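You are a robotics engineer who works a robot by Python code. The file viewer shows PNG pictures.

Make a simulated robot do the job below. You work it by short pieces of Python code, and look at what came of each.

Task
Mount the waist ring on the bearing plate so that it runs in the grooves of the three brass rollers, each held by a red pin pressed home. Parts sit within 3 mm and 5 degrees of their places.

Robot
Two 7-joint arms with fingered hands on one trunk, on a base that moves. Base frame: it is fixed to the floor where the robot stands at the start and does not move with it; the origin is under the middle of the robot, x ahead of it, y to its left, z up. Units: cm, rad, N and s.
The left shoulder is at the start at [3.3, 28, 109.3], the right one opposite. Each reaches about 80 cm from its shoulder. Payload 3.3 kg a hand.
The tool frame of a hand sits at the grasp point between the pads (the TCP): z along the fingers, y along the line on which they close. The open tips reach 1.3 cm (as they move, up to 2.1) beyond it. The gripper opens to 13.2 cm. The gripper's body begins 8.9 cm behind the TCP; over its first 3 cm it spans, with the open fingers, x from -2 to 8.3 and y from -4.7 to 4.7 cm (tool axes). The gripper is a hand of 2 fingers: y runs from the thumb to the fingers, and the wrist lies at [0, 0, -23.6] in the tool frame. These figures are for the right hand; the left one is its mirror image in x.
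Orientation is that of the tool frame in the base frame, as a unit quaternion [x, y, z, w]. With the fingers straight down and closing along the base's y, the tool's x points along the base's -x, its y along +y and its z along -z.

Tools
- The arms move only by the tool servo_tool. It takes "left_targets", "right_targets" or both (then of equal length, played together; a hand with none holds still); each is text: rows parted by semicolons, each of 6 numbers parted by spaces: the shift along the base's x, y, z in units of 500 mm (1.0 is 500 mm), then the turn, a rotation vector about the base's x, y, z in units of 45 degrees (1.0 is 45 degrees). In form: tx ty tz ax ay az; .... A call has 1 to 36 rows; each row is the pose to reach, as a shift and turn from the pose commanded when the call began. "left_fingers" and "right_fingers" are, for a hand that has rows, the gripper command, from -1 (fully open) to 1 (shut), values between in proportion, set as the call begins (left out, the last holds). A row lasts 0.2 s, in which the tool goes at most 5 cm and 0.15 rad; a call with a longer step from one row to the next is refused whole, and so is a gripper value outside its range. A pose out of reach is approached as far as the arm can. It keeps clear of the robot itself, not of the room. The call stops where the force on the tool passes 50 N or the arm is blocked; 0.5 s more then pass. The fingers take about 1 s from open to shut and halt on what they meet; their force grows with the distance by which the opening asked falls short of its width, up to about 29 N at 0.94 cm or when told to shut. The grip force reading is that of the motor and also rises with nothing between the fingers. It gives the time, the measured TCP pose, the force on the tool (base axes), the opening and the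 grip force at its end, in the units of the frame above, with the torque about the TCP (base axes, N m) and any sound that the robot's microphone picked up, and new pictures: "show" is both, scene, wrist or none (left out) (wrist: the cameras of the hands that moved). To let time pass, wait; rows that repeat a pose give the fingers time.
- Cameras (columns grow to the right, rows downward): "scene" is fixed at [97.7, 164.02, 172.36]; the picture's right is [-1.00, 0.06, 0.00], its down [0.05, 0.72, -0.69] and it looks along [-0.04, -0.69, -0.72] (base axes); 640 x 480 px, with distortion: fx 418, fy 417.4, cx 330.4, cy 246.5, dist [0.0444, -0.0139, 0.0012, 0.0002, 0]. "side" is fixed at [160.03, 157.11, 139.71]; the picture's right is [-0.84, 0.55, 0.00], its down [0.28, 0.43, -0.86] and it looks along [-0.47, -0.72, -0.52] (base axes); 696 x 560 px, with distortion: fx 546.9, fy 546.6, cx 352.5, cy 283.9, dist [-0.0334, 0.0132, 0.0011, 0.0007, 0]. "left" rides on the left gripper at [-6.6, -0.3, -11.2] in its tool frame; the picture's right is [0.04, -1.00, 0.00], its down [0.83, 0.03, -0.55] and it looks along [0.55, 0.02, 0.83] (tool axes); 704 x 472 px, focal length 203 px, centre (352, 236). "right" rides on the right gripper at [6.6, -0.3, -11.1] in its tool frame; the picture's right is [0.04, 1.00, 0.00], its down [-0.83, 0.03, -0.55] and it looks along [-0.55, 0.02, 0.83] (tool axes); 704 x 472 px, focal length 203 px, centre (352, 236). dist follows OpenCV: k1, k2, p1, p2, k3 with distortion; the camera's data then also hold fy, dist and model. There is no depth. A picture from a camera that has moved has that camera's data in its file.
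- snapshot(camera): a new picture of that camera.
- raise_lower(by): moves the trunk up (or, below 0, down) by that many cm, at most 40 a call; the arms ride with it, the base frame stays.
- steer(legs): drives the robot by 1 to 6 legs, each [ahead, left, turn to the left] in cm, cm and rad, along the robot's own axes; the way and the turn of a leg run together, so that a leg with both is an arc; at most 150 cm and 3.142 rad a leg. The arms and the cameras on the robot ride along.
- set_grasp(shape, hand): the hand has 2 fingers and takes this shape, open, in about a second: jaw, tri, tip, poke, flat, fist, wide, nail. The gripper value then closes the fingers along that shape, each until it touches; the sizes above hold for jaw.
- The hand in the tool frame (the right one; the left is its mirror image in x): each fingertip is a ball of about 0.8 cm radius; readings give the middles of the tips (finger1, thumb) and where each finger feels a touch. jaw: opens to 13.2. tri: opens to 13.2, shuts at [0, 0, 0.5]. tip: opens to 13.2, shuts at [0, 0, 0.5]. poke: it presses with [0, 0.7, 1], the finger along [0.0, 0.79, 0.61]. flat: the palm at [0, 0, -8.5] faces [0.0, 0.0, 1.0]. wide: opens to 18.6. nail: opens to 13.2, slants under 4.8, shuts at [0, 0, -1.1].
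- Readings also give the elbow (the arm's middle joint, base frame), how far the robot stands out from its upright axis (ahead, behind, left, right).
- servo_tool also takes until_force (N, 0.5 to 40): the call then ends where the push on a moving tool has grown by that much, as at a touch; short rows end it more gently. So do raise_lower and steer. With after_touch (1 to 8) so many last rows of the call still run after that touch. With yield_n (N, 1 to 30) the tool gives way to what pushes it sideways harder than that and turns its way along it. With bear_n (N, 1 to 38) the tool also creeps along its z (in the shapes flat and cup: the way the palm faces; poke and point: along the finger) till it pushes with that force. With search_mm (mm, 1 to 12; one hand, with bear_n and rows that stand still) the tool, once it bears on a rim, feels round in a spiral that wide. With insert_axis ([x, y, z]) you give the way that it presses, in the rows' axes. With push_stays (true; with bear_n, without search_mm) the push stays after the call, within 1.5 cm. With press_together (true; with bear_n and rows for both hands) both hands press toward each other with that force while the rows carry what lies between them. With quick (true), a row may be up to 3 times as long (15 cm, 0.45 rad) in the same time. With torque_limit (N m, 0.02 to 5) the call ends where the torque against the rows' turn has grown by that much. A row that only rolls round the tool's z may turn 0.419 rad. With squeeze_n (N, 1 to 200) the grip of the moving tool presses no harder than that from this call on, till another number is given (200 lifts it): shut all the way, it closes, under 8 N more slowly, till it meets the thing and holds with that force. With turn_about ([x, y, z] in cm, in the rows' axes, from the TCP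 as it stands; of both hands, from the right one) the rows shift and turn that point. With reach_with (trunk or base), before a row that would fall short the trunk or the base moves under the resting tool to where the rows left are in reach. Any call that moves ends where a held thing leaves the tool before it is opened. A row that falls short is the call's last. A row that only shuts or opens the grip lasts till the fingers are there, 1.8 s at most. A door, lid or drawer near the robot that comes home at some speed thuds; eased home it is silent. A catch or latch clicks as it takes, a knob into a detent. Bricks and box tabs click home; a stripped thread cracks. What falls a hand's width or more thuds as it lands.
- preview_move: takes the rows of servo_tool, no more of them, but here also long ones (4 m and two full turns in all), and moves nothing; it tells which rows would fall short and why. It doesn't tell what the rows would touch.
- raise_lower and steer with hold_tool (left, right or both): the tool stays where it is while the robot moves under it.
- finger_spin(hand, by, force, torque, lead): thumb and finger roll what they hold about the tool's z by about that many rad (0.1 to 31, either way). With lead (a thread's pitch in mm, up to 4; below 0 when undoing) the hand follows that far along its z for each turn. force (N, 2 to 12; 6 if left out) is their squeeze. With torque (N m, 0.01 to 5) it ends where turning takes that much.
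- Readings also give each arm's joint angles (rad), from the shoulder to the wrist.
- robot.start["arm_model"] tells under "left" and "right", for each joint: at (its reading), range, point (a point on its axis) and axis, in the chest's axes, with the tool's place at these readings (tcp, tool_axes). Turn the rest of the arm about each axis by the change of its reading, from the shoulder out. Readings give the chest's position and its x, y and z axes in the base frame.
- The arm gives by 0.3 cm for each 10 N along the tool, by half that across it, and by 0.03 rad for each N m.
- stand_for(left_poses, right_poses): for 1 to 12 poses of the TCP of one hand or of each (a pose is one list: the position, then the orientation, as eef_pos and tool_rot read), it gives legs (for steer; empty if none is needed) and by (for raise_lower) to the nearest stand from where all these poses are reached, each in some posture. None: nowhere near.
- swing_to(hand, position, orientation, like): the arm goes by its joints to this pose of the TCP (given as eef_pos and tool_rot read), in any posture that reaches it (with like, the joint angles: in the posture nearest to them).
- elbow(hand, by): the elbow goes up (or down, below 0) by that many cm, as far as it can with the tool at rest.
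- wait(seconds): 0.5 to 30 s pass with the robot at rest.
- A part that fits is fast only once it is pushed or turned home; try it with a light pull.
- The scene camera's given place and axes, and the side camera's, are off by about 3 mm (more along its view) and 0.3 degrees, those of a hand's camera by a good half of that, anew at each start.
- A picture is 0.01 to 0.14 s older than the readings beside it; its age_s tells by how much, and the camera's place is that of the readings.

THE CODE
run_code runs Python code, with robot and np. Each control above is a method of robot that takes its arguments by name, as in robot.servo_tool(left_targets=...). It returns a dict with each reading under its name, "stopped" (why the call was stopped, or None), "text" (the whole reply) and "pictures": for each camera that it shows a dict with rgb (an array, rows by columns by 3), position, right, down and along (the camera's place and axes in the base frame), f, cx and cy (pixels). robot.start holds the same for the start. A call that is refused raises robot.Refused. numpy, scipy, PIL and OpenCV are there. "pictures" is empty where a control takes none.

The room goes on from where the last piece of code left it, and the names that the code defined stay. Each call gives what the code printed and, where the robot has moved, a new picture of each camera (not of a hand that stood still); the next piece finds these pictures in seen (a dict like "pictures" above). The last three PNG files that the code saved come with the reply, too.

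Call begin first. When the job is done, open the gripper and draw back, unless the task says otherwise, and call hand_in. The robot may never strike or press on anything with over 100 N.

Request:
begin()

```text
The code runs in /workdir/runs/start0.
time_s: 0.0
left_eef_pos: [30.71, 26.99, 107.93]
left_tool_rot: [0.0, 1.0, -0.001, 0.0]
left_contact_force: [0.0, -0.3, -0.4]
left_moment: [-0.04, -0.02, 0.0]
left_width: 13.18
left_grasp_force: 0.0
left_shape: jaw
left_fingertips: [[0.01, 7.34, 0.54], [0.0, -7.47, 0.5]]
left_joint angles: [2.889, 0.508, -2.159, 1.885, -1.461, 1.025, -2.044]
left_elbow: [13.25, 40.15, 133.98]
right_eef_pos: [34.72, -2.06, 103.28]
right_tool_rot: [0.0, 1.0, -0.001, -0.002]
right_contact_force: [0.5, -0.4, -0.3]
right_moment: [0.01, 0.0, 0.0]
right_width: 13.18
right_grasp_force: 0.0
right_shape: jaw
right_fingertips: [[-0.06, 7.39, 0.54], [-0.05, -7.41, 0.47]]
right_joint angles: [2.503, -0.182, -1.815, 1.285, -1.463, 0.929, 1.407]
right_elbow: [22.21, -20.51, 130.45]
trunk travel left (down, up): [-37.5, 38.6]
robot x, y, heading: [-0.14, -0.07, 0.003]
stands out: [39.9, 29.3, 47.3, 33.9]
chest position: [1.75, 0.21, 109.33]
chest axes: [[0.9978, -0.0001, -0.0666], [0.0, 1.0, -0.0013], [0.0666, 0.0013, 0.9978]]
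at 0 s; pictures: scene, right, left, side
```

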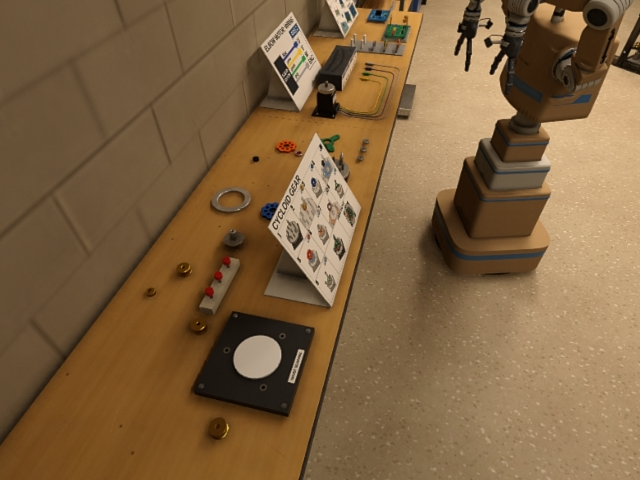

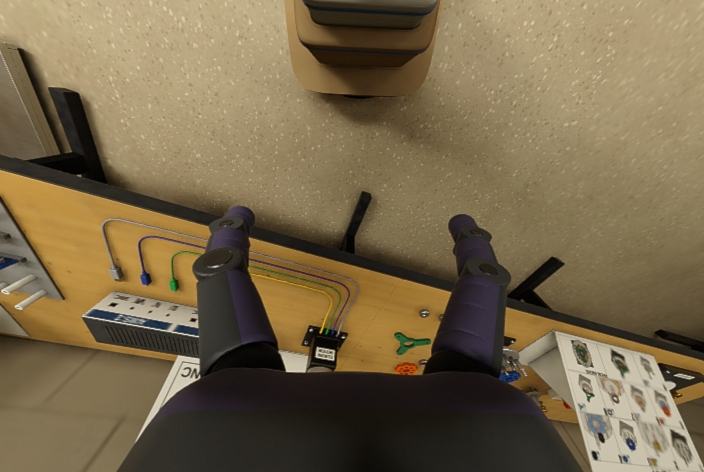

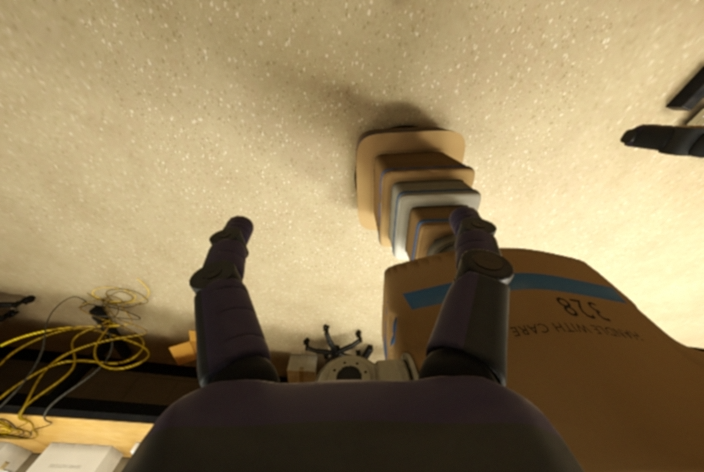

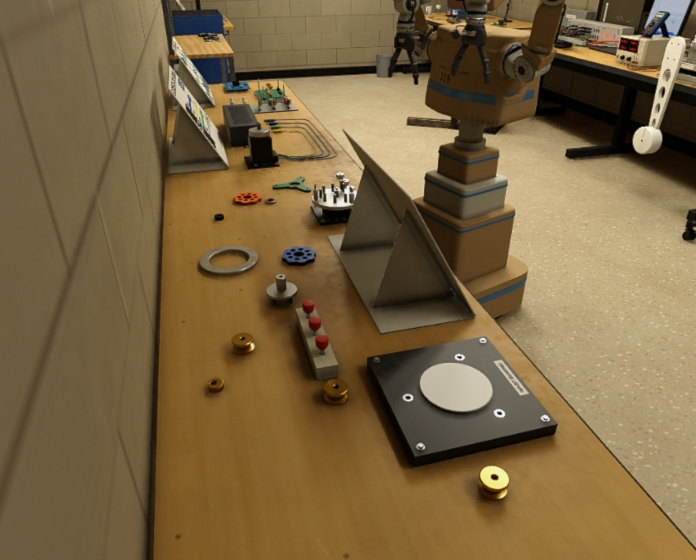

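```python
import numpy as np, cv2
from PIL import Image
s=robot.start
print(s.keys())
for k,v in s['pictures'].items():
    print(k,{a:(b if a!='rgb' else b.shape) for a,b in v.items()})
print(s['arm_model'])
def crop(p,box,sc,name):
    im=Image.fromarray(p['rgb']).crop(box); im=im.resize((im.width*sc,im.height*sc),Image.LANCZOS); im.save(name)
crop(s['pictures']['scene'],(120,120,380,460),4,'a.png')
crop(s['pictures']['side'],(180,160,580,520),3,'b.png')
```

```text
dict_keys(['stopped', 'text', 'time_s', 'left_eef_pos', 'left_tool_rot', 'left_contact_force', 'left_moment', 'left_width', 'left_grasp_force', 'left_shape', 'left_fingertips', 'left_joint angles', 'left_elbow', 'right_eef_pos', 'right_tool_rot', 'right_contact_force', 'right_moment', 'right_width', 'right_grasp_force', 'right_shape', 'right_fingertips', 'right_joint angles', 'right_elbow', 'trunk travel left (down, up)', 'robot x, y, heading', 'stands out', 'chest position', 'chest axes', 'pictures', 'arm_model'])
scene {'position': array([ 97.7 , 164.02, 172.36]), 'right': array([-0.9979,  0.0644,  0.    ]), 'down': array([ 0.0464,  0.7188, -0.6937]), 'along': array([-0.0447, -0.6923, -0.7203]), 'f': 418.0, 'cx': 330.4, 'cy': 246.5, 'fy': 417.4, 'dist': array([ 0.0444, -0.0139,  0.0012,  0.0002,  0.    ]), 'model': 'radial', 'age_s': 0.114, 'rgb': (480, 640, 3)}
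right {'position': array([ 28.05,  -2.4 , 114.41]), 'right': array([-0.0407,  0.9992, -0.0029]), 'down': array([0.8328, 0.0355, 0.5525]), 'along': array([ 0.5521,  0.02  , -0.8335]), 'f': 203.2, 'cx': 352.0, 'cy': 236.0, 'age_s': 0.041, 'rgb': (472, 704, 3)}
left {'position': array([ 37.42,  26.67, 119.04]), 'right': array([-0.0401, -0.9992,  0.003 ]), 'down': array([-0.8322,  0.035 ,  0.5533]), 'along': array([-0.553 ,  0.0196, -0.8329]), 'f': 203.2, 'cx': 352.0, 'cy': 236.0, 'age_s': 0.028, 'rgb': (472, 704, 3)}
side {'position': array([160.03, 157.11, 139.71]), 'right': array([-0.8375,  0.5465,  0.    ]), 'down': array([ 0.2824,  0.4327, -0.8562]), 'along': array([-0.4679, -0.717 , -0.5167]), 'f': 546.9, 'cx': 352.5, 'cy': 283.9, 'fy': 546.6, 'dist': array([-0.0334,  0.0132,  0.0011,  0.0007,  0.    ]), 'model': 'radial', 'age_s': 0.104, 'rgb': (560, 696, 3)}
{'left': {'at': [2.88904, 0.50719, -2.15897, 1.88461, -1.46102, 1.02433, -2.04413], 'range': [[-1.15192, 2.96706], [-0.40143, 2.56563], [-2.56563, 2.56563], [0.03491, 2.51327], [-1.46608, 1.46608], [-2.00713, 2.00713], [-3.00197, 3.00197]], 'point': [[1.64, 21.27, 0.11], [1.64, 27.88, 0.11], [3.53, 32.11, 7.52], [9.73, 39.93, 25.52], [21.56, 23.93, 27.62], [27.18, 26.7, 24.32], [27.56, 26.7, 18.84]], 'axis': [[0.0001, -1.0, -0.0013], [-0.9691, -0.0004, 0.2468], [-0.2157, -0.4846, -0.8477], [0.7397, 0.4857, -0.4659], [-0.402, -0.2363, -0.8846], [-0.4555, 0.8897, -0.0307], [-0.0694, -0.0011, 0.9976]], 'slides': [False, False, False, False, False, False, False], 'tcp': [28.82, 26.72, 0.75], 'tool_axes': [[-0.9976, -0.0007, -0.0694], [-0.0008, 1.0, 0.001], [0.0694, 0.0011, -0.9976]]}, 'right': {'at': [2.50193, -0.18064, -1.81444, 1.28456, -1.46189, 0.92782, 1.40708], 'range': [[-1.15192, 2.96706], [-0.40143, 2.56563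], [-2.56563, 2.56563], [0.03491, 2.51327], [-1.46608, 1.46608], [-2.00713, 2.00713], [-3.00197, 3.00197]], 'point': [[1.65, -21.56, 0.05], [1.65, -28.17, 0.04], [6.76, -26.6, 6.95], [18.93, -20.26, 22.29], [25.43, -1.39, 23.72], [31.29, -2.31, 19.87], [31.67, -2.31, 14.38]], 'axis': [[0.0001, -1.0, -0.0013], [0.8042, 0.0008, -0.5944], [0.5847, 0.1787, 0.7913], [-0.8062, 0.2365, 0.5423], [0.5354, -0.0981, 0.8389], [0.1625, 0.9866, 0.0117], [0.0685, 0.0005, -0.9977]], 'slides': [False, False, False, False, False, False, False], 'tcp': [32.91, -2.3, -3.71], 'tool_axes': [[-0.9977, -0.0001, -0.0685], [-0.0001, 1.0, 0.0005], [0.0685, 0.0005, -0.9977]]}}
at 0 s; pictures: a.png, b.png
```

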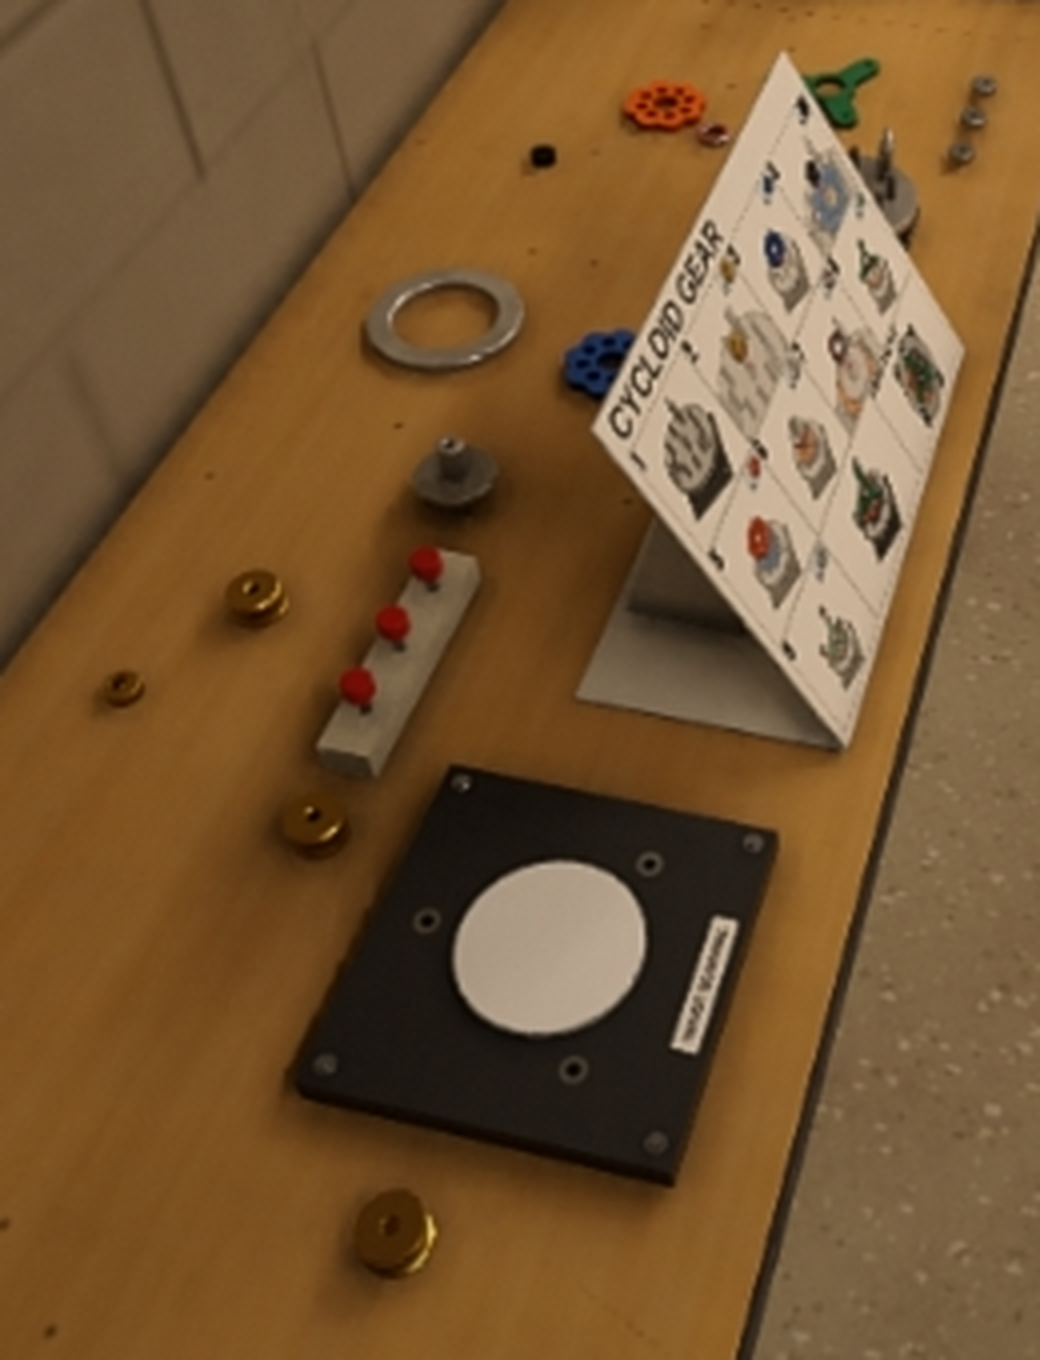

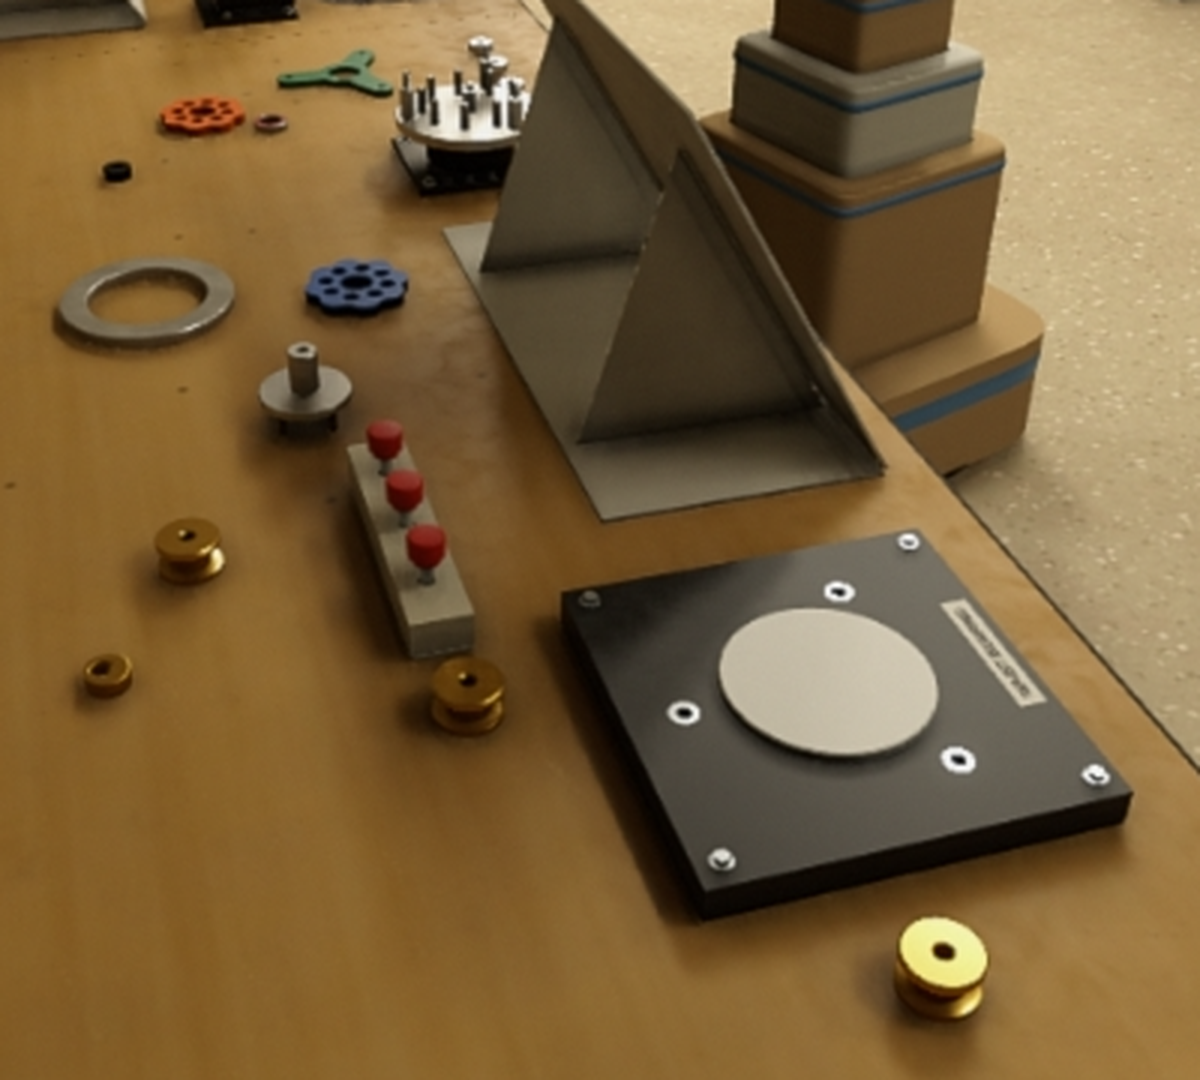

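```python
from scipy.spatial.transform import Rotation as Rot
np.set_printoptions(precision=2,suppress=True,linewidth=150)
def KD(p):
    K=np.array([[p['f'],0,p['cx']],[0,p.get('fy',p['f']),p['cy']],[0,0,1.]])
    return K,np.array(p.get('dist',np.zeros(5)),float)
def ray(p,uv):
    K,D=KD(p)
    n=cv2.undistortPoints(np.array([[uv]],float),K,D)[0,0]
    d=n[0]*np.array(p['right'])+n[1]*np.array(p['down'])+np.array(p['along'])
    return np.array(p['position'],float),d/np.linalg.norm(d)
def proj(p,X):
    K,D=KD(p)
    X=np.atleast_2d(np.array(X,float))-p['position']
    c=np.stack([X@p['right'],X@p['down'],X@p['along']],1)
    uv,_=cv2.projectPoints(c,np.zeros(3),np.zeros(3),K,D)
    return uv[:,0]
def onz(p,uv,z):
    o,d=ray(p,uv); return o+d*(z-o[2])/d[2]
def tri(obs):
    A=np.zeros((3,3));b=np.zeros(3);rs=[ray(p,uv) for p,uv in obs]
    for o,d in rs:
        M=np.eye(3)-np.outer(d,d);A+=M;b+=M@o
    X=np.linalg.solve(A,b)
    return X,[round(float(np.linalg.norm(np.cross(X-o,d))),2) for o,d in rs]
S0=s['pictures']['scene'];D0=s['pictures']['side']
A=lambda x,y:(120+x/4-0.5,120+y/4-0.5)
B=lambda x,y:(180+x/3-0.5,160+y/3-0.5)
pts={'hole far':((427,920),(684,712)),'hole R':((650,863),(839,591)),'hole L':((573,1069),(958,759)),
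'pad':((550,947),(829,680)),'rollA':((390,1224),(944,951)),'rollB':((312,815),(467,680)),'rollC':((254,589),(187,536)),
'pin1':((357,683),(426,536)),'pin2':((392,619),(405,481)),'pin3':((426,561),(385,431)),'ring':((444,317),(147,297)),
'signcorner_base':((578,696),(604,519)),'signfront':((845,748),(886,470)),'signtop':((592,430),(698,120)),
'pc1':((452,768),(562,594)),'pc2':((778,832),(918,531)),'pc3':((675,1170),(1131,793)),'pc4':((298,1075),(704,890)),'shaft':((449,442),(302,350)),'bush':((122,682),(104,666))}
W={}
for k,(a,b) in pts.items():
    X,e=tri([(S0,A(*a)),(D0,B(*b))]);W[k]=X;print(k,X,e)
```

```text
hole far [119.35 110.13  82.51] [0.18, 0.18]
hole R [106.07 107.04  82.37] [0.16, 0.16]
hole L [110.15 120.02  82.39] [0.22, 0.22]
pad [111.85 112.57  82.76] [0.2, 0.2]
rollA [119.23 127.95  82.58] [0.21, 0.21]
rollB [127.33 102.28  82.68] [0.15, 0.15]
rollC [134.41  82.84  82.6 ] [0.13, 0.13]
pin1 [124.99  94.4   85.93] [0.21, 0.21]
pin2 [123.37  89.18  85.96] [0.14, 0.14]
pin3 [121.71  83.9   85.87] [0.17, 0.17]
ring [124.43  51.75  81.31] [0.08, 0.08]
signcorner_base [111.42  92.24  80.4 ] [0.13, 0.13]
signfront [93.37 97.84 80.46] [0.12, 0.12]
signtop [107.5   93.79 106.36] [0.24, 0.24]
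pc1 [119.04  98.92  82.31] [0.24, 0.24]
pc2 [ 98.08 105.15  82.08] [0.15, 0.15]
pc3 [104.42 125.88  81.87] [0.21, 0.21]
pc4 [125.47 119.34  82.22] [0.09, 0.09]
shaft [121.31  71.84  85.59] [0.03, 0.03]
bush [142.23  89.75  81.52] [0.16, 0.16]
at 0 s; pictures: none, as the robot has not moved
```

```python
e=[onz(S0,uv,80.3) for uv in [(305,478),(345,320),(390,150),(420,20)]]
print(np.array(e))
w=[onz(S0,uv,80.3) for uv in [(0,447),(120,290),(245,120)]]
print(np.array(w))
d=e[0]-e[2]; th=-np.arctan2(d[0],d[1]);print(th)
U=np.array([np.cos(th),np.sin(th),0]);V=np.array([-np.sin(th),np.cos(th),0])
uv=lambda X:np.array([X@U,X@V,X[2]])
for k,X in W.items():print(k,uv(X))
print([uv(x) for x in e],[uv(x) for x in w])
for k,a,b in [('signtop far',(316,133),(344,129))]:
    X,er=tri([(S0,a),(D0,b)]);print(k,uv(X),er)
print(uv(onz(S0,(361,207),80.3)))
R0=s['pictures']['right']
for p in [(366,193),(556,260),(60,90),(660,333)]: print(p,uv(onz(R0,p,3)))
for p in [(292,60),(310,95),(400,97),(430,85),(440,20)]: print(p,onz(R0,p,20))
Image.fromarray(R0['rgb']).rotate(180).resize((1408,944),Image.LANCZOS).save('a.png')
```

```text
[[ 101.1   138.65   80.3 ]
 [  89.9   102.4    80.3 ]
 [  65.28   24.53   80.3 ]
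 [  23.41 -117.49   80.3 ]]
[[163.37 128.17  80.3 ]
 [150.86  88.37  80.3 ]
 [123.68  -2.15  80.3 ]]
-0.30408828622562506
hole far [ 80.9  140.81  82.51]
hole R [ 69.16 133.89  82.37]
hole L [ 69.16 147.5   82.39]
pad [ 73.01 140.89  82.76]
rollA [ 75.45 157.78  82.58]
rollB [ 90.86 135.72  82.68]
rollC [103.44 119.28  82.6 ]
pin1 [ 90.99 127.5   85.93]
pin2 [ 91.   122.03  85.96]
pin3 [ 91.01 116.49  85.87]
ring [103.22  86.63  81.31]
signcorner_base [ 78.69 121.37  80.4 ]
signfront [ 59.79 121.31  80.46]
signtop [ 74.49 121.67 106.36]
pc1 [ 83.96 130.02  82.31]
pc2 [ 62.1  129.7   82.08]
pc3 [ 61.94 151.37  81.87]
pc4 [ 83.98 151.43  82.22]
shaft [ 94.24 104.86  85.59]
bush [108.83 128.22  81.52]
[array([ 54.94, 162.56,  80.3 ]), array([ 55.12, 124.62,  80.3 ]), array([54.94, 42.95, 80.3 ]), array([  57.51, -105.09,   80.3 ])] [array([117.5, 171.2,  80.3]), array([117.48, 129.49,  80.3 ]), array([118.65,  34.98,  80.3 ])]
signtop far [ 74.4   79.71 106.43] [0.02, 0.02]
[59.54 79.23 80.3 ]
(366, 193) [66.34 28.29  3.  ]
(556, 260) [ 67.07 174.09   3.  ]
(60, 90) [  67.75 -118.5     3.  ]
(660, 333) [101.74 344.94   3.  ]
(292, 60) [ 16.73 -24.42  20.  ]
(310, 95) [ 26.7  -18.79  20.  ]
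(400, 97) [25.93 15.65 20.  ]
(430, 85) [21.8 26.2 20. ]
(440, 20) [ 4.76 25.15 20.  ]
at 0 s; pictures: a.png
```

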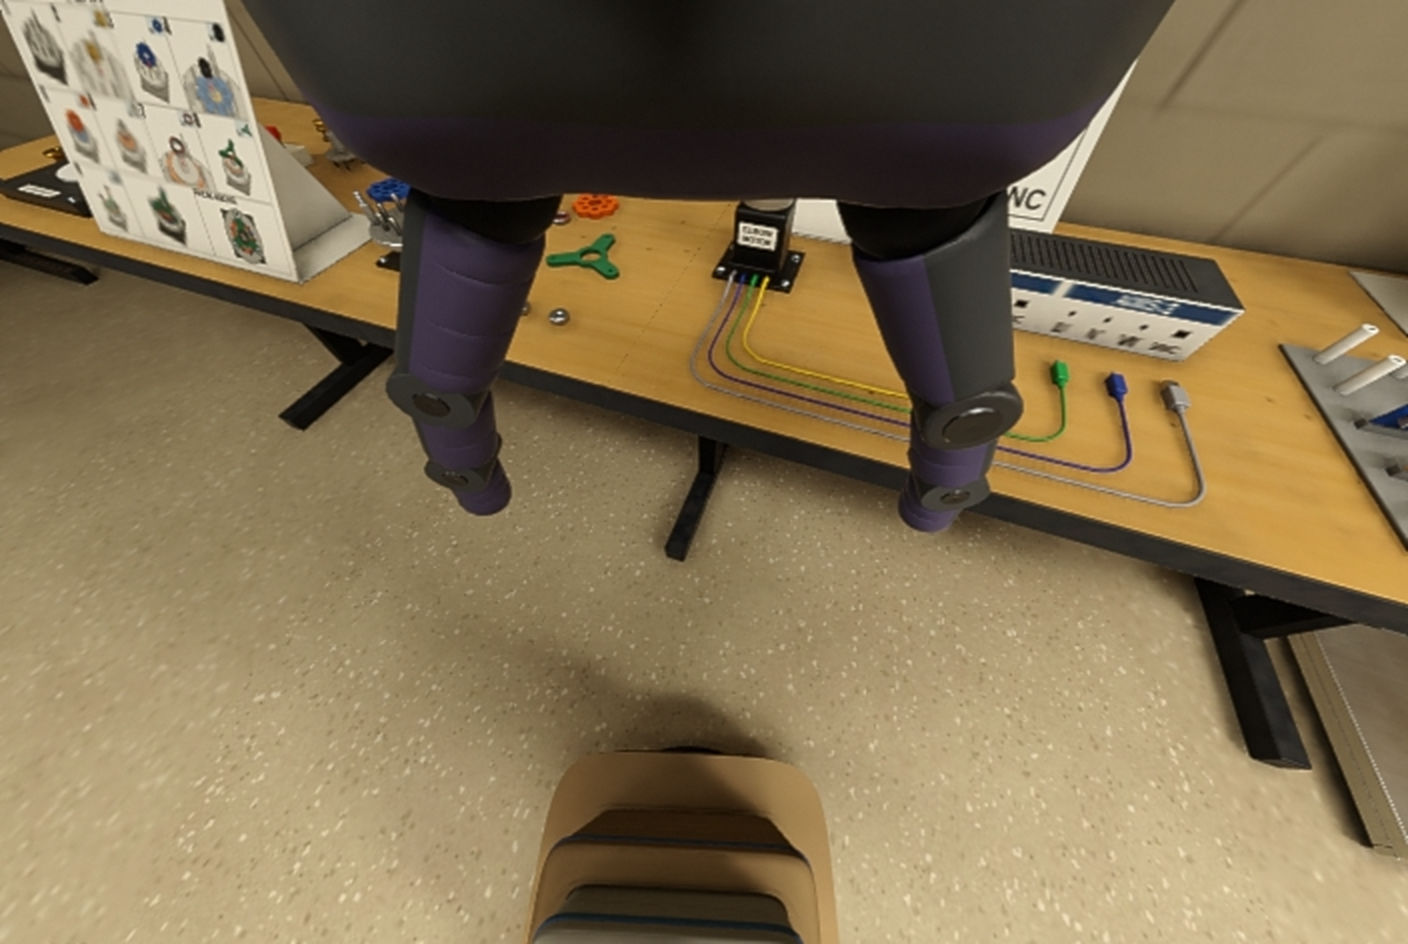

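```python
L0=s['pictures']['left']
Image.fromarray(L0['rgb']).rotate(180).resize((1408,944),Image.LANCZOS).save('a.png')
crop(D0,(380,0,696,330),3,'b.png')
Z=np.array([0,0,1.])
def P(u,v,z): return u*U+v*V+z*Z
RB=np.stack([U,V,Z],1)
RD=np.diag([-1.,1,-1])
def ori(yaw=0,tilt=0,az=0):
    # fingers down, closing along V, spun by yaw; then leaned so that the fingers point forward (toward azimuth az) by tilt
    ax=np.array([np.sin(az),-np.cos(az),0])
    return RB@Rot.from_rotvec(ax*tilt).as_matrix()@Rot.from_euler('z',yaw).as_matrix()@RD
Q=lambda R:Rot.from_matrix(R).as_quat()
for t in [0,.3,.6,.9]:
    R=ori(0,t)
    r=robot.stand_for(right_poses=[list(P(103.2,86.6,81.3))+list(Q(R))])
    print(t,R[:,2],r['text'])
```

```text
0 [ 0.  0. -1.] legs: [[67.5, 60.0, 0.0], [0.0, 0.0, 0.524]]
by: 0.0
0.3 [ 0.28 -0.09 -0.96] legs: [[67.5, 60.0, 0.0], [0.0, 0.0, 0.262]]
by: 0.0
0.6 [ 0.54 -0.17 -0.83] legs: [[67.5, 67.5, 0.0]]
by: 0.0
0.9 [ 0.75 -0.23 -0.62] legs: [[67.5, 67.5, 0.0]]
by: 0.0
at 0 s; pictures: scene, side, a.png, b.png
```

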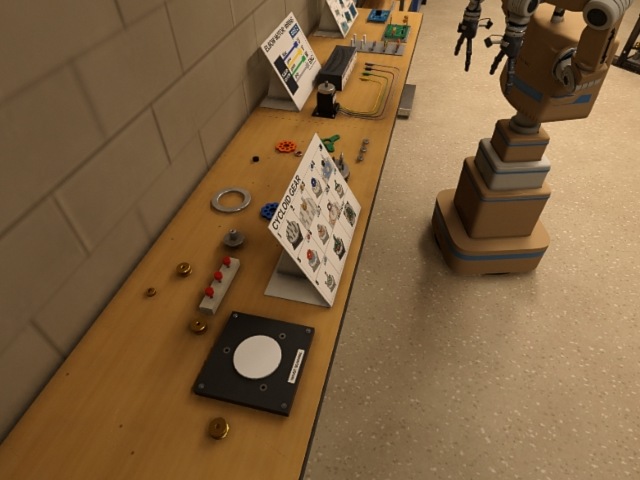

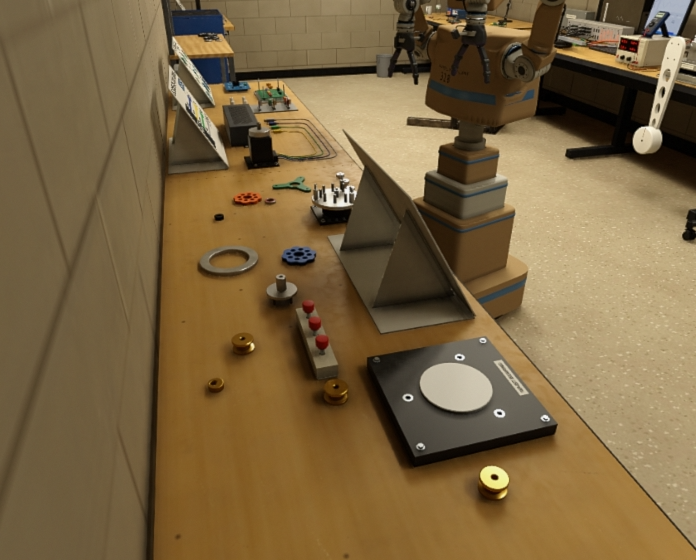

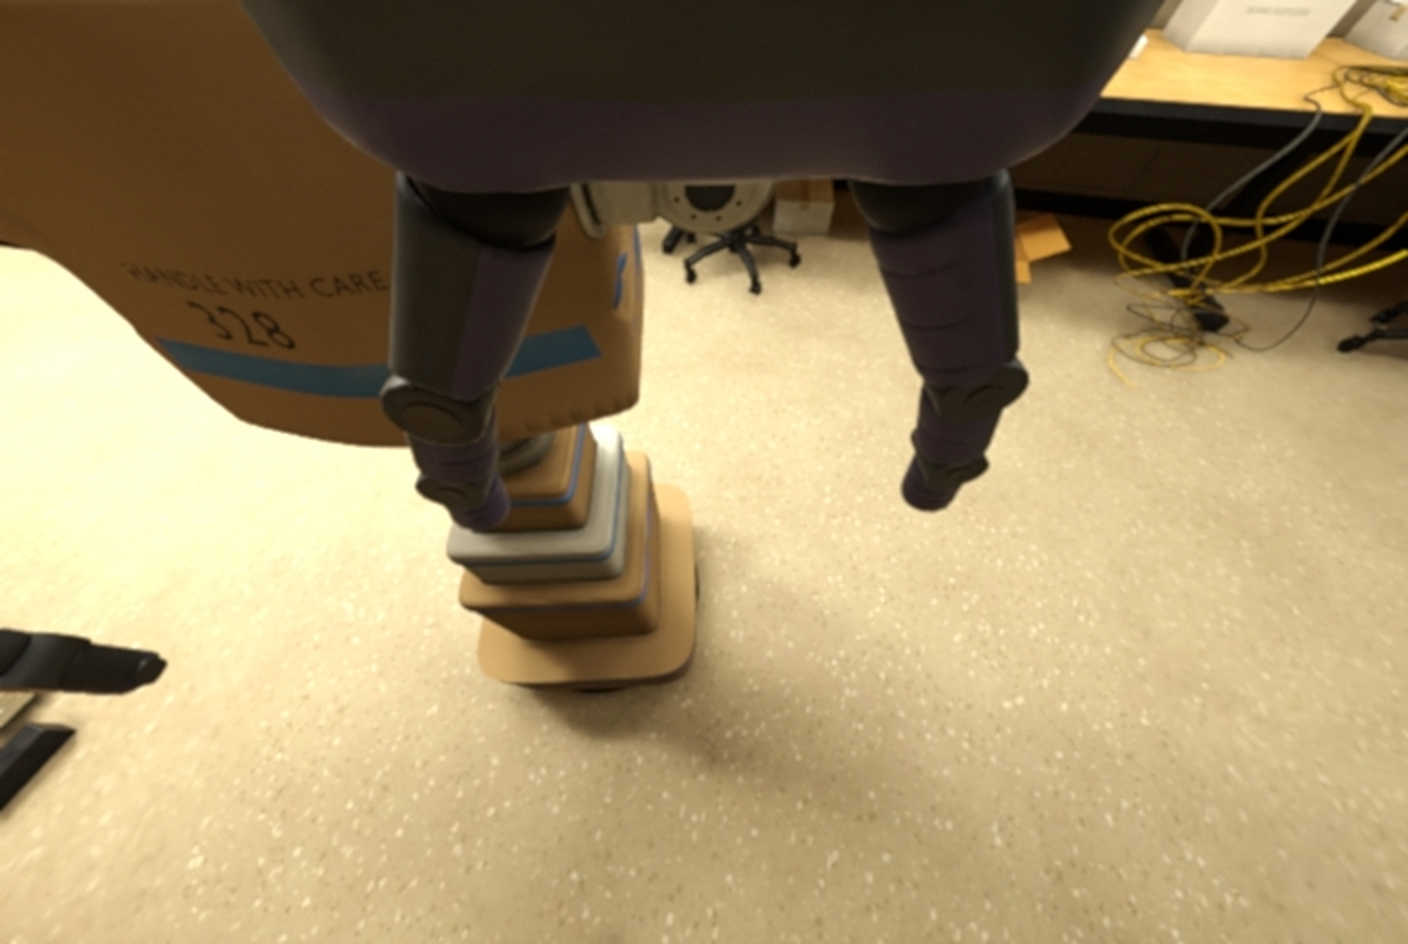

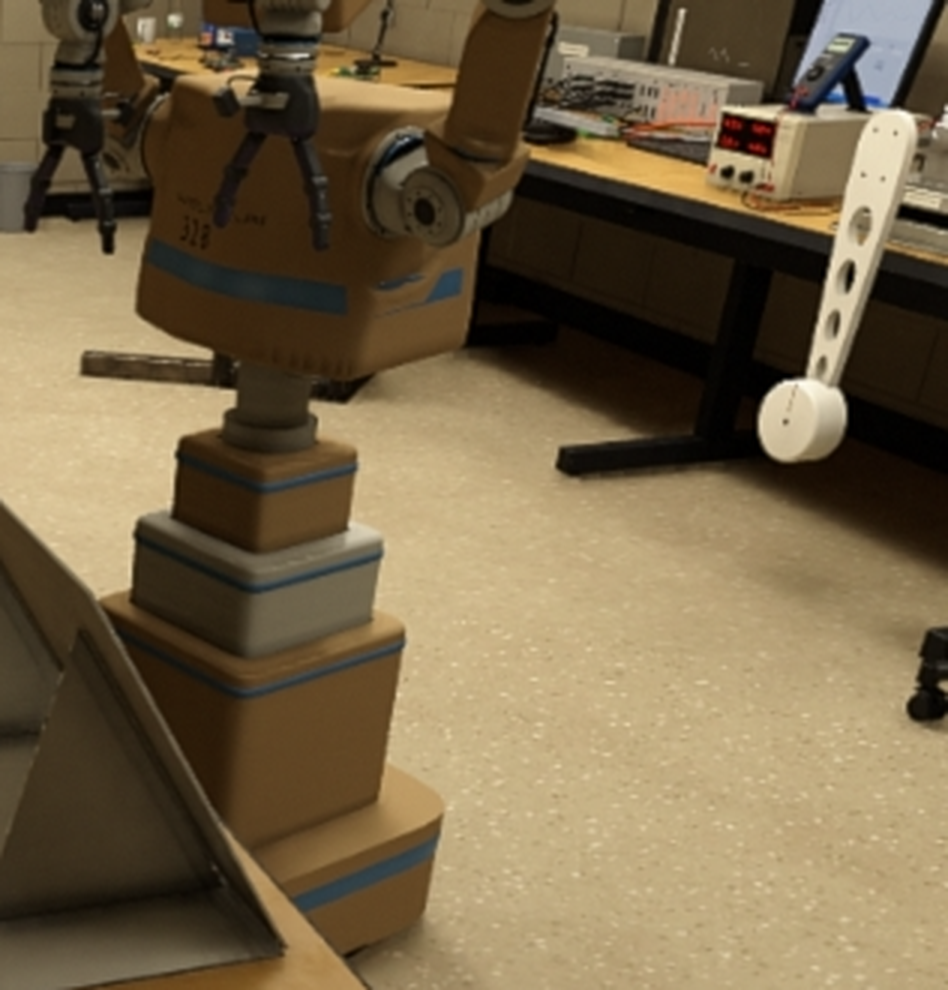

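```python
o,d=ray(D0,(647,140))
o2,d2=ray(D0,(675,42))
for t in range(100,420,20):
    X=o+d*t;X2=o2+d2*t
    print(t,X,uv(X),proj(L0,X),proj(L0,X2),proj(S0,X))
```

```text
100 [ 74.61 111.34 115.02] [ 37.85 128.57 115.02] [[1476.2   630.43]] [[1013.45  395.59]] [[434.91 250.98]]
120 [ 57.53 102.19 110.09] [ 24.29 114.73 110.09] [[7449.4  2007.91]] [[1378.98  337.24]] [[500.29 231.97]]
140 [ 40.45  93.03 105.15] [ 10.73 100.88 105.15] [[-854.53   92.94]] [[4073.33  -92.84]] [[552.38 216.88]]
160 [ 23.36  83.88 100.21] [ -2.82  87.03 100.21] [[-116.48  263.14]] [[-1086.59   730.81]] [[594.91 204.59]]
180 [ 6.28 74.73 95.28] [-16.38  73.18  95.28] [[101.22 313.35]] [[-125.92  577.46]] [[630.29 194.38]]
200 [-10.8   65.57  90.34] [-29.94  59.33  90.34] [[205.44 337.38]] [[119.46 538.3 ]] [[660.15 185.77]]
220 [-27.89  56.42  85.4 ] [-43.5   45.48  85.4 ] [[266.57 351.48]] [[231.7  520.38]] [[685.67 178.41]]
240 [-44.97  47.27  80.46] [-57.06  31.63  80.46] [[306.75 360.74]] [[296.03 510.11]] [[707.71 172.05]]
260 [-62.05  38.11  75.53] [-70.62  17.78  75.53] [[335.17 367.3 ]] [[337.74 503.45]] [[726.92 166.51]]
280 [-79.14  28.96  70.59] [-84.18   3.94  70.59] [[356.34 372.18]] [[366.97 498.79]] [[743.8  161.64]]
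300 [-96.22  19.81  65.65] [-97.73  -9.91  65.65] [[372.72 375.96]] [[388.6  495.33]] [[758.74 157.33]]
320 [-113.3    10.65   60.72] [-111.29  -23.76   60.72] [[385.77 378.97]] [[405.24 492.68]] [[772.05 153.49]]
340 [-130.38    1.5    55.78] [-124.85  -37.61   55.78] [[396.41 381.42]] [[418.45 490.57]] [[783.97 150.04]]
360 [-147.47   -7.65   50.84] [-138.41  -51.46   50.84] [[405.26 383.46]] [[429.19 488.85]] [[794.7  146.94]]
380 [-164.55  -16.81   45.9 ] [-151.97  -65.31   45.9 ] [[412.72 385.18]] [[438.09 487.43]] [[804.42 144.13]]
400 [-181.63  -25.96   40.97] [-165.53  -79.16   40.97] [[419.11 386.65]] [[445.58 486.24]] [[813.24 141.58]]
at 0 s; pictures: none, as the robot has not moved
```

```python
last=s
def brief(r,h=None):
    global last
    last=r
    out=f"t={r['time_s']} stopped={r['stopped']} base(uv)={uv(np.array(list(r['robot x, y, heading'][:2])+[0]))[:2]} hd={r['robot x, y, heading'][2]-th:.3f} chest={uv(np.array(r['chest position']))}"
    for k in ([h] if h else ['left','right']):
        out+=f"\n {k}: {uv(np.array(r[k+'_eef_pos']))} F={uv(np.array(r[k+'_contact_force']))} M={uv(np.array(r[k+'_moment']))} w={r[k+'_width']} g={r[k+'_grasp_force']} q={r[k+'_joint angles']} elb={uv(np.array(r[k+'_elbow']))}"
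    print(out)
r=robot.raise_lower(by=15);print(r['text'])
r=robot.steer(legs=[[12,-2,-0.307],[0,125,0]]);print(r['text']);brief(r)
```

```text
time_s: 2.3
left_eef_pos: [30.91, 27.21, 122.74]
left_tool_rot: [0.0, 1.0, -0.001, -0.001]
left_contact_force: [0.0, 0.3, -0.3]
left_moment: [0.0, 0.02, -0.03]
left_width: 13.18
left_grasp_force: 0.1
left_shape: jaw
left_fingertips: [[0.01, 7.34, 0.54], [0.0, -7.47, 0.5]]
left_joint angles: [2.819, 0.487, -2.182, 1.845, -1.454, 1.014, -2.072]
left_elbow: [12.69, 39.54, 149.07]
right_eef_pos: [34.67, -1.79, 118.17]
right_tool_rot: [0.0, 1.0, -0.001, -0.002]
right_contact_force: [-0.1, 0.4, -0.1]
right_moment: [0.01, 0.03, -0.01]
right_width: 13.18
right_grasp_force: 0.1
right_shape: jaw
right_fingertips: [[-0.06, 7.39, 0.54], [-0.05, -7.41, 0.47]]
right_joint angles: [2.452, -0.208, -1.868, 1.227, -1.454, 0.955, 1.358]
right_elbow: [21.19, -19.09, 145.2]
trunk travel left (down, up): [-52.5, 23.6]
robot x, y, heading: [-0.14, -0.07, 0.003]
stands out: [40.0, 29.3, 46.9, 34.0]
chest position: [0.71, 0.19, 124.32]
chest axes: [[0.9998, 0.0, -0.0177], [0.0, 1.0, -0.0014], [0.0177, 0.0014, 0.9998]]
time_s: 10.2
left_eef_pos: [87.34, 133.05, 122.9]
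left_tool_rot: [0.155, 0.988, -0.001, -0.001]
left_contact_force: [-0.3, -0.6, -0.7]
left_moment: [-0.02, -0.01, 0.0]
left_width: 13.18
left_grasp_force: 0.0
left_shape: jaw
left_fingertips: [[0.01, 7.34, 0.54], [0.0, -7.47, 0.5]]
left_joint angles: [2.82, 0.482, -2.18, 1.841, -1.456, 1.018, -2.073]
left_elbow: [74.12, 150.78, 149.13]
right_eef_pos: [82.16, 104.26, 118.11]
right_tool_rot: [0.156, 0.988, -0.001, -0.001]
right_contact_force: [0.8, 0.3, 0.4]
right_moment: [-0.03, -0.02, -0.01]
right_width: 13.18
right_grasp_force: 0.0
right_shape: jaw
right_fingertips: [[-0.06, 7.39, 0.54], [-0.05, -7.41, 0.47]]
right_joint angles: [2.452, -0.206, -1.868, 1.229, -1.456, 0.955, 1.356]
right_elbow: [63.87, 92.05, 145.15]
trunk travel left (down, up): [-52.5, 23.6]
robot x, y, heading: [50.45, 116.81, -0.31]
stands out: [40.0, 30.8, 46.6, 34.1]
chest position: [50.51, 116.71, 124.33]
chest axes: [[0.9516, -0.3067, -0.0176], [0.3068, 0.9518, -0.0009], [0.017, -0.0046, 0.9998]]
t=10.2 stopped=None base(uv)=[ 13.16 126.56] hd=-0.006 chest=[ 13.25 126.48 124.33]
 left: [ 43.49 153.1  122.9 ] F=[-0.11 -0.66 -0.7 ] M=[-0.02 -0.02  0.  ] w=13.18 g=0.0 q=[2.82, 0.482, -2.18, 1.841, -1.456, 1.018, -2.073] elb=[ 25.57 166.06 149.13]
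 right: [ 47.17 124.08 118.11] F=[0.67 0.53 0.4 ] M=[-0.02 -0.03 -0.01] w=13.18 g=0.0 q=[2.452, -0.206, -1.868, 1.229, -1.456, 0.955, 1.356] elb=[ 33.38 106.95 145.15]
at 10 s; pictures: scene, right, left, side
```

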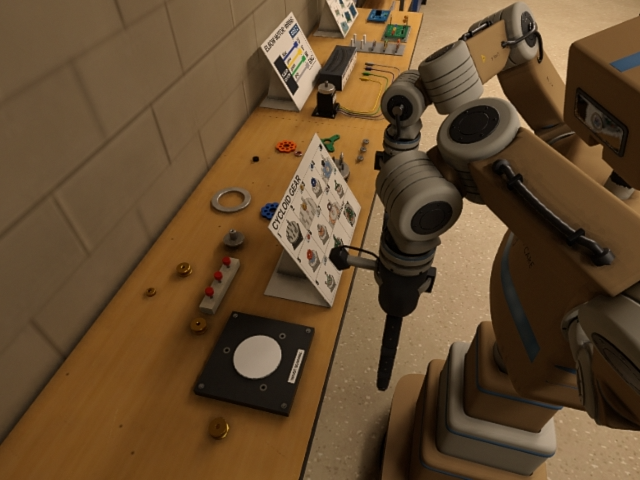

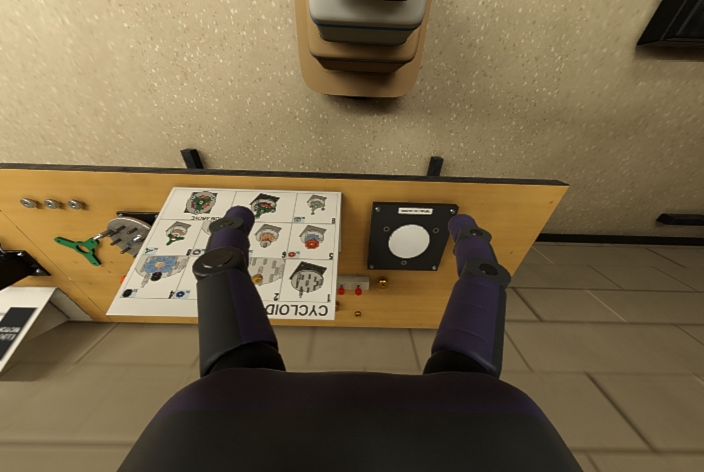

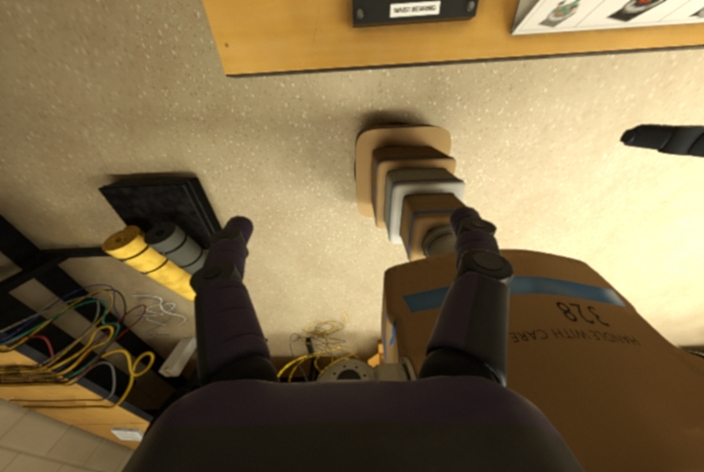

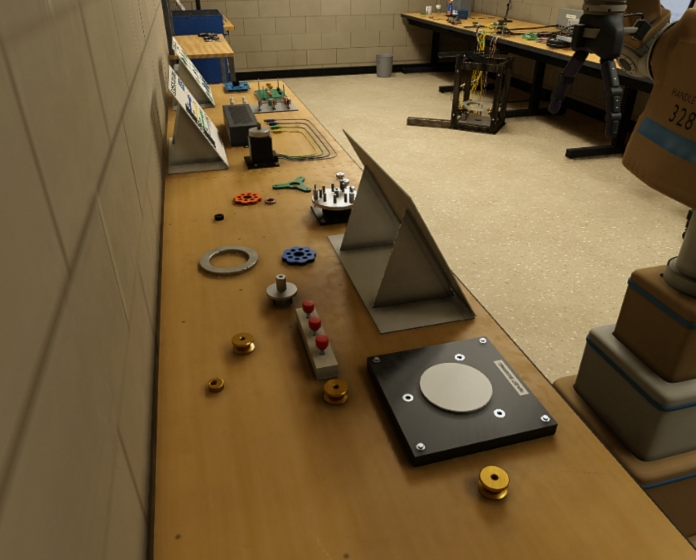

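```python
crop(S0,(420,0,640,290),4,'a.png')
C=lambda x,y:(380+x/3-0.5,y/3-0.5)
def onplane(p,px,n,c):
    o,d=ray(p,px);n=np.array(n,float);return o+d*(c-o@n)/(d@n)
for k,px in dict(st1L=(178,448),st1R=(357,452),st2L=(135,520),st2R=(382,532),st3L=(100,600),st3R=(404,625),chFR=(138,312),chBL=(465,345)).items():
    print(k,onplane(D0,C(*px),[1,1,0],0))
# arm model
AM=s['arm_model']
def fk(h,q,frames=False):
    m=AM[h];R=np.eye(3);t=np.zeros(3);pts=[];axs=[]
    for i in range(7):
        p=np.array(m['point'][i]);a=np.array(m['axis'][i]);a=a/np.linalg.norm(a)
        pts.append(R@p+t);axs.append(R@a)
        Ri=cv2.Rodrigues(a*(q[i]-m['at'][i]))[0]
        t=t+R@(p-Ri@p);R=R@Ri
    T=R@np.array(m['tcp'])+t;RT=R@np.array(m['tool_axes']).T
    return (T,RT,np.array(pts),np.array(axs)) if frames else (T,RT)
for h in ['left','right']:
    T,RT=fk(h,last[h+'_joint angles']);Rc=np.array(last['chest axes']).T
    print(Rc@T+last['chest position'],last[h+'_eef_pos'],Q(Rc@RT))
```

```text
st1L [ 9.04 -9.04 71.16]
st1R [-7.9   7.9  72.22]
st2L [ 12.72 -12.72  60.41]
st2R [-11.3   11.3   61.27]
st3L [ 15.73 -15.73  47.92]
st3R [-14.76  14.76  47.87]
chFR [ 13.78 -13.78  89.2 ]
chBL [-16.17  16.17  87.18]
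[ 87.05 132.89 123.13] [87.34, 133.05, 122.9] [0.16 0.99 0.   0.  ]
[ 81.76 104.13 118.37] [82.16, 104.26, 118.11] [ 0.16  0.99 -0.   -0.  ]
at 10 s; pictures: a.png
```

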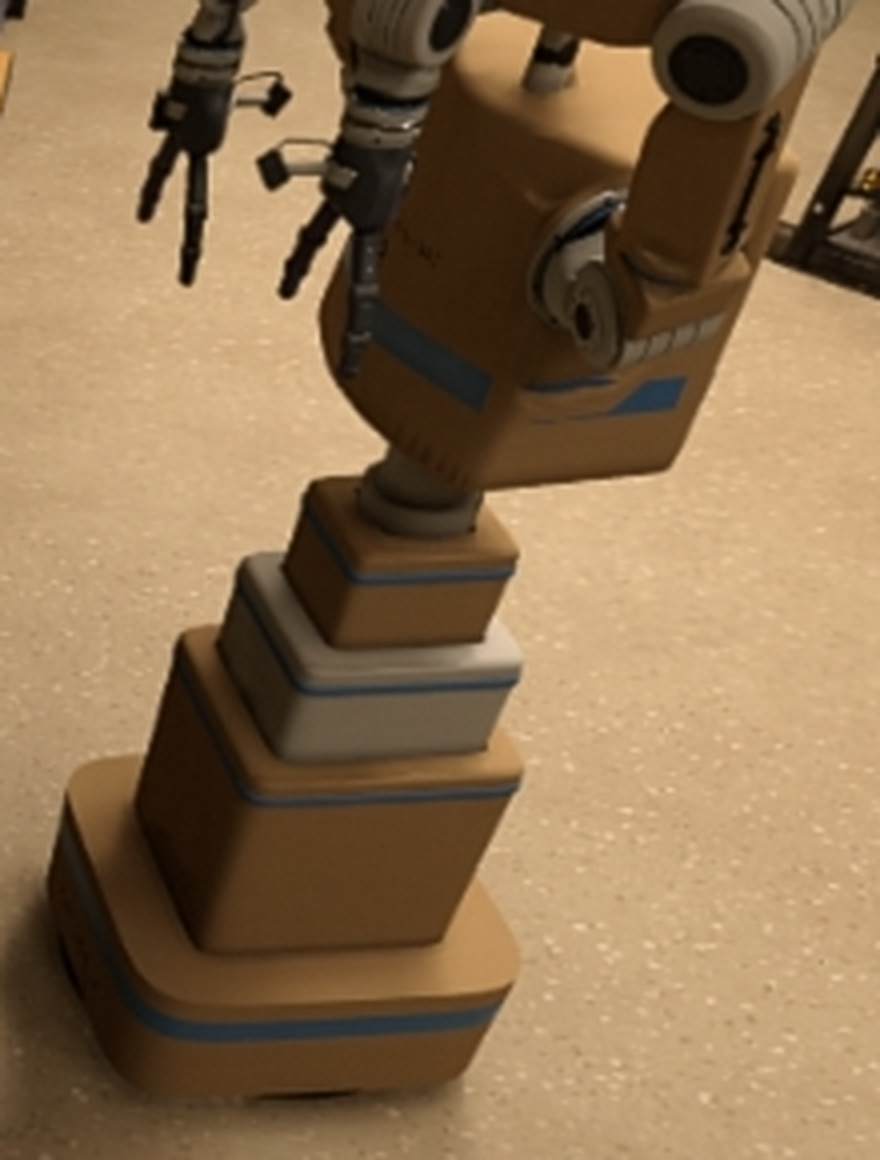

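```python
from scipy.optimize import least_squares
def cur(h): return uv(np.array(last[h+'_eef_pos'])),Rot.from_quat(last[h+'_tool_rot']).as_matrix()
def rows_to(h,wps,step=3.0,astep=0.12,hold=0):
    p0,R0=cur(h);pa,Ra=p0,R0;rows=[]
    for p,R in wps:
        p=pa if p is None else np.array(p,float);R=Ra if R is None else R
        rv=Rot.from_matrix(R@Ra.T).as_rotvec()
        n=int(max(1,np.ceil(np.linalg.norm(p-pa)/step),np.ceil(np.linalg.norm(rv)/astep)))
        for i in range(1,n+1):
            pi=pa+(p-pa)*i/n;Ri=Rot.from_rotvec(rv*i/n).as_matrix()@Ra
            rows.append(np.r_[RB@(pi-p0)/50,Rot.from_matrix(Ri@R0.T).as_rotvec()/(np.pi/4)])
        pa,Ra=p,R
    rows+= [rows[-1]]*hold
    return rows
fmt=lambda rows:'; '.join(' '.join(f'{x:.5f}' for x in r) for r in rows)
def go(wps,h='right',step=3.0,astep=0.12,hold=0,grip=None,quiet=False,**kw):
    global last
    rows=rows_to(h,wps,step,astep,hold)
    assert len(rows)<=36,len(rows)
    a={h+'_targets':fmt(rows)}
    if grip is not None:a[h+'_fingers']=grip
    r=robot.servo_tool(**a,**kw);last=r
    if not quiet or r['stopped']:brief(r,h)
    ex=[l for l in r['text'].split('\n') if not any(l.startswith(x) for x in ['time_s','left_','right_','trunk travel','robot x','stands out','chest '])]
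    if ex:print('  >>',ex)
    return r
def rel(d,h='right',n=1,hold=0,rot=(0,0,0),grip=None,quiet=False,**kw):
    global last
    rows=[np.r_[RB@np.array(d,float)*i/n/50,RB@np.array(rot,float)*i/n/(np.pi/4)] for i in range(1,n+1)];rows+=[rows[-1]]*hold
    a={h+'_targets':fmt(rows)}
    if grip is not None:a[h+'_fingers']=grip
    r=robot.servo_tool(**a,**kw);last=r
    if not quiet or r['stopped']:brief(r,h)
    ex=[l for l in r['text'].split('\n') if not any(l.startswith(x) for x in ['time_s','left_','right_','trunk travel','robot x','stands out','chest '])]
    if ex:print('  >>',ex)
    return r
def prev(wps,h='right'):
    print(robot.preview_move(**{h+'_targets':fmt(rows_to(h,wps,5,0.15))})['text'])
for q in [[0,0,0,0.04,0,0,0],[0,0.2,0,0.5,0,0,0],[-0.5,0.25,0,1.2,0,0,0],[-0.6,0.3,0,1.2,0,0,-1.5]]:
    for h in ['left','right']:
        T,RT,pts_,ax=fk(h,q,True);print(h,q,T,RT[:,2],RT[:,0],'elbow',pts_[3],pts_[4],pts_[5])
print(fk('right',[0,0,0,0,0,0,0],True)[2:])
```

```text
left [0, 0, 0, 0.04, 0, 0, 0] [  3.92  27.97 -79.58] [ 0.04  0.   -1.  ] [-0.  1.  0.] elbow [  4.55  27.91 -28.99] [  2.58  27.94 -48.9 ] [  2.89  27.94 -55.98]
right [0, 0, 0, 0.04, 0, 0, 0] [  3.92 -28.05 -79.66] [ 0.04  0.   -1.  ] [-0.  1.  0.] elbow [  4.56 -28.13 -29.07] [  2.59 -28.1  -48.98] [  2.9  -28.09 -56.05]
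left [0, 0.2, 0, 0.5, 0, 0, 0] [ 26.44  42.83 -73.1 ] [ 0.48  0.18 -0.86] [-0.    0.98  0.2 ] elbow [  4.55  33.7  -28.4 ] [ 11.62  37.44 -46.74] [ 15.04  38.68 -52.82]
right [0, 0.2, 0, 0.5, 0, 0, 0] [ 26.44 -42.92 -73.22] [ 0.48 -0.17 -0.86] [ 0.    0.98 -0.2 ] elbow [  4.56 -33.92 -28.5 ] [ 11.63 -37.61 -46.85] [ 15.05 -38.84 -52.92]
left [-0.5, 0.25, 0, 1.2, 0, 0, 0] [ 21.49  40.34 -65.8 ] [ 0.65  0.09 -0.75] [0.12 0.97 0.22] elbow [ -9.33  35.11 -26.02] [  1.47  37.56 -42.69] [  6.09  38.2  -48.02]
right [-0.5, 0.25, 0, 1.2, 0, 0, 0] [ 21.5  -40.46 -65.91] [ 0.65 -0.09 -0.75] [-0.12  0.97 -0.22] elbow [ -9.32 -35.34 -26.12] [  1.48 -37.74 -42.79] [  6.09 -38.37 -48.11]
left [-0.6, 0.3, 0, 1.2, 0, 0, -1.5] [ 15.19  42.75 -66.89] [ 0.58  0.11 -0.81] [ 0.81 -0.21  0.55] elbow [-11.66  36.51 -24.46] [ -2.51  39.44 -42.02] [  1.57  40.19 -47.75]
right [-0.6, 0.3, 0, 1.2, 0, 0, -1.5] [ 15.2  -42.87 -67.01] [ 0.58 -0.11 -0.81] [-0.81 -0.21 -0.55] elbow [-11.65 -36.74 -24.57] [ -2.5  -39.62 -42.12] [  1.58 -40.37 -47.85]
(array([[  1.65, -21.56,   0.05],
       [  1.65, -28.17,   0.04],
       [  1.67, -28.15,  -8.69],
       [  4.56, -28.13, -29.07],
       [  1.8 , -28.1 , -48.89],
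       [  1.82, -28.09, -55.96],
       [  1.84, -28.08, -61.46]]), array([[ 0., -1., -0.],
       [-1., -0., -0.],
       [ 0.,  0., -1.],
       [ 0., -1., -0.],
       [-1., -0., -0.],
       [ 0., -1., -0.],
       [ 0.,  0., -1.]]))
at 10 s; pictures: none, as the robot has not moved
```

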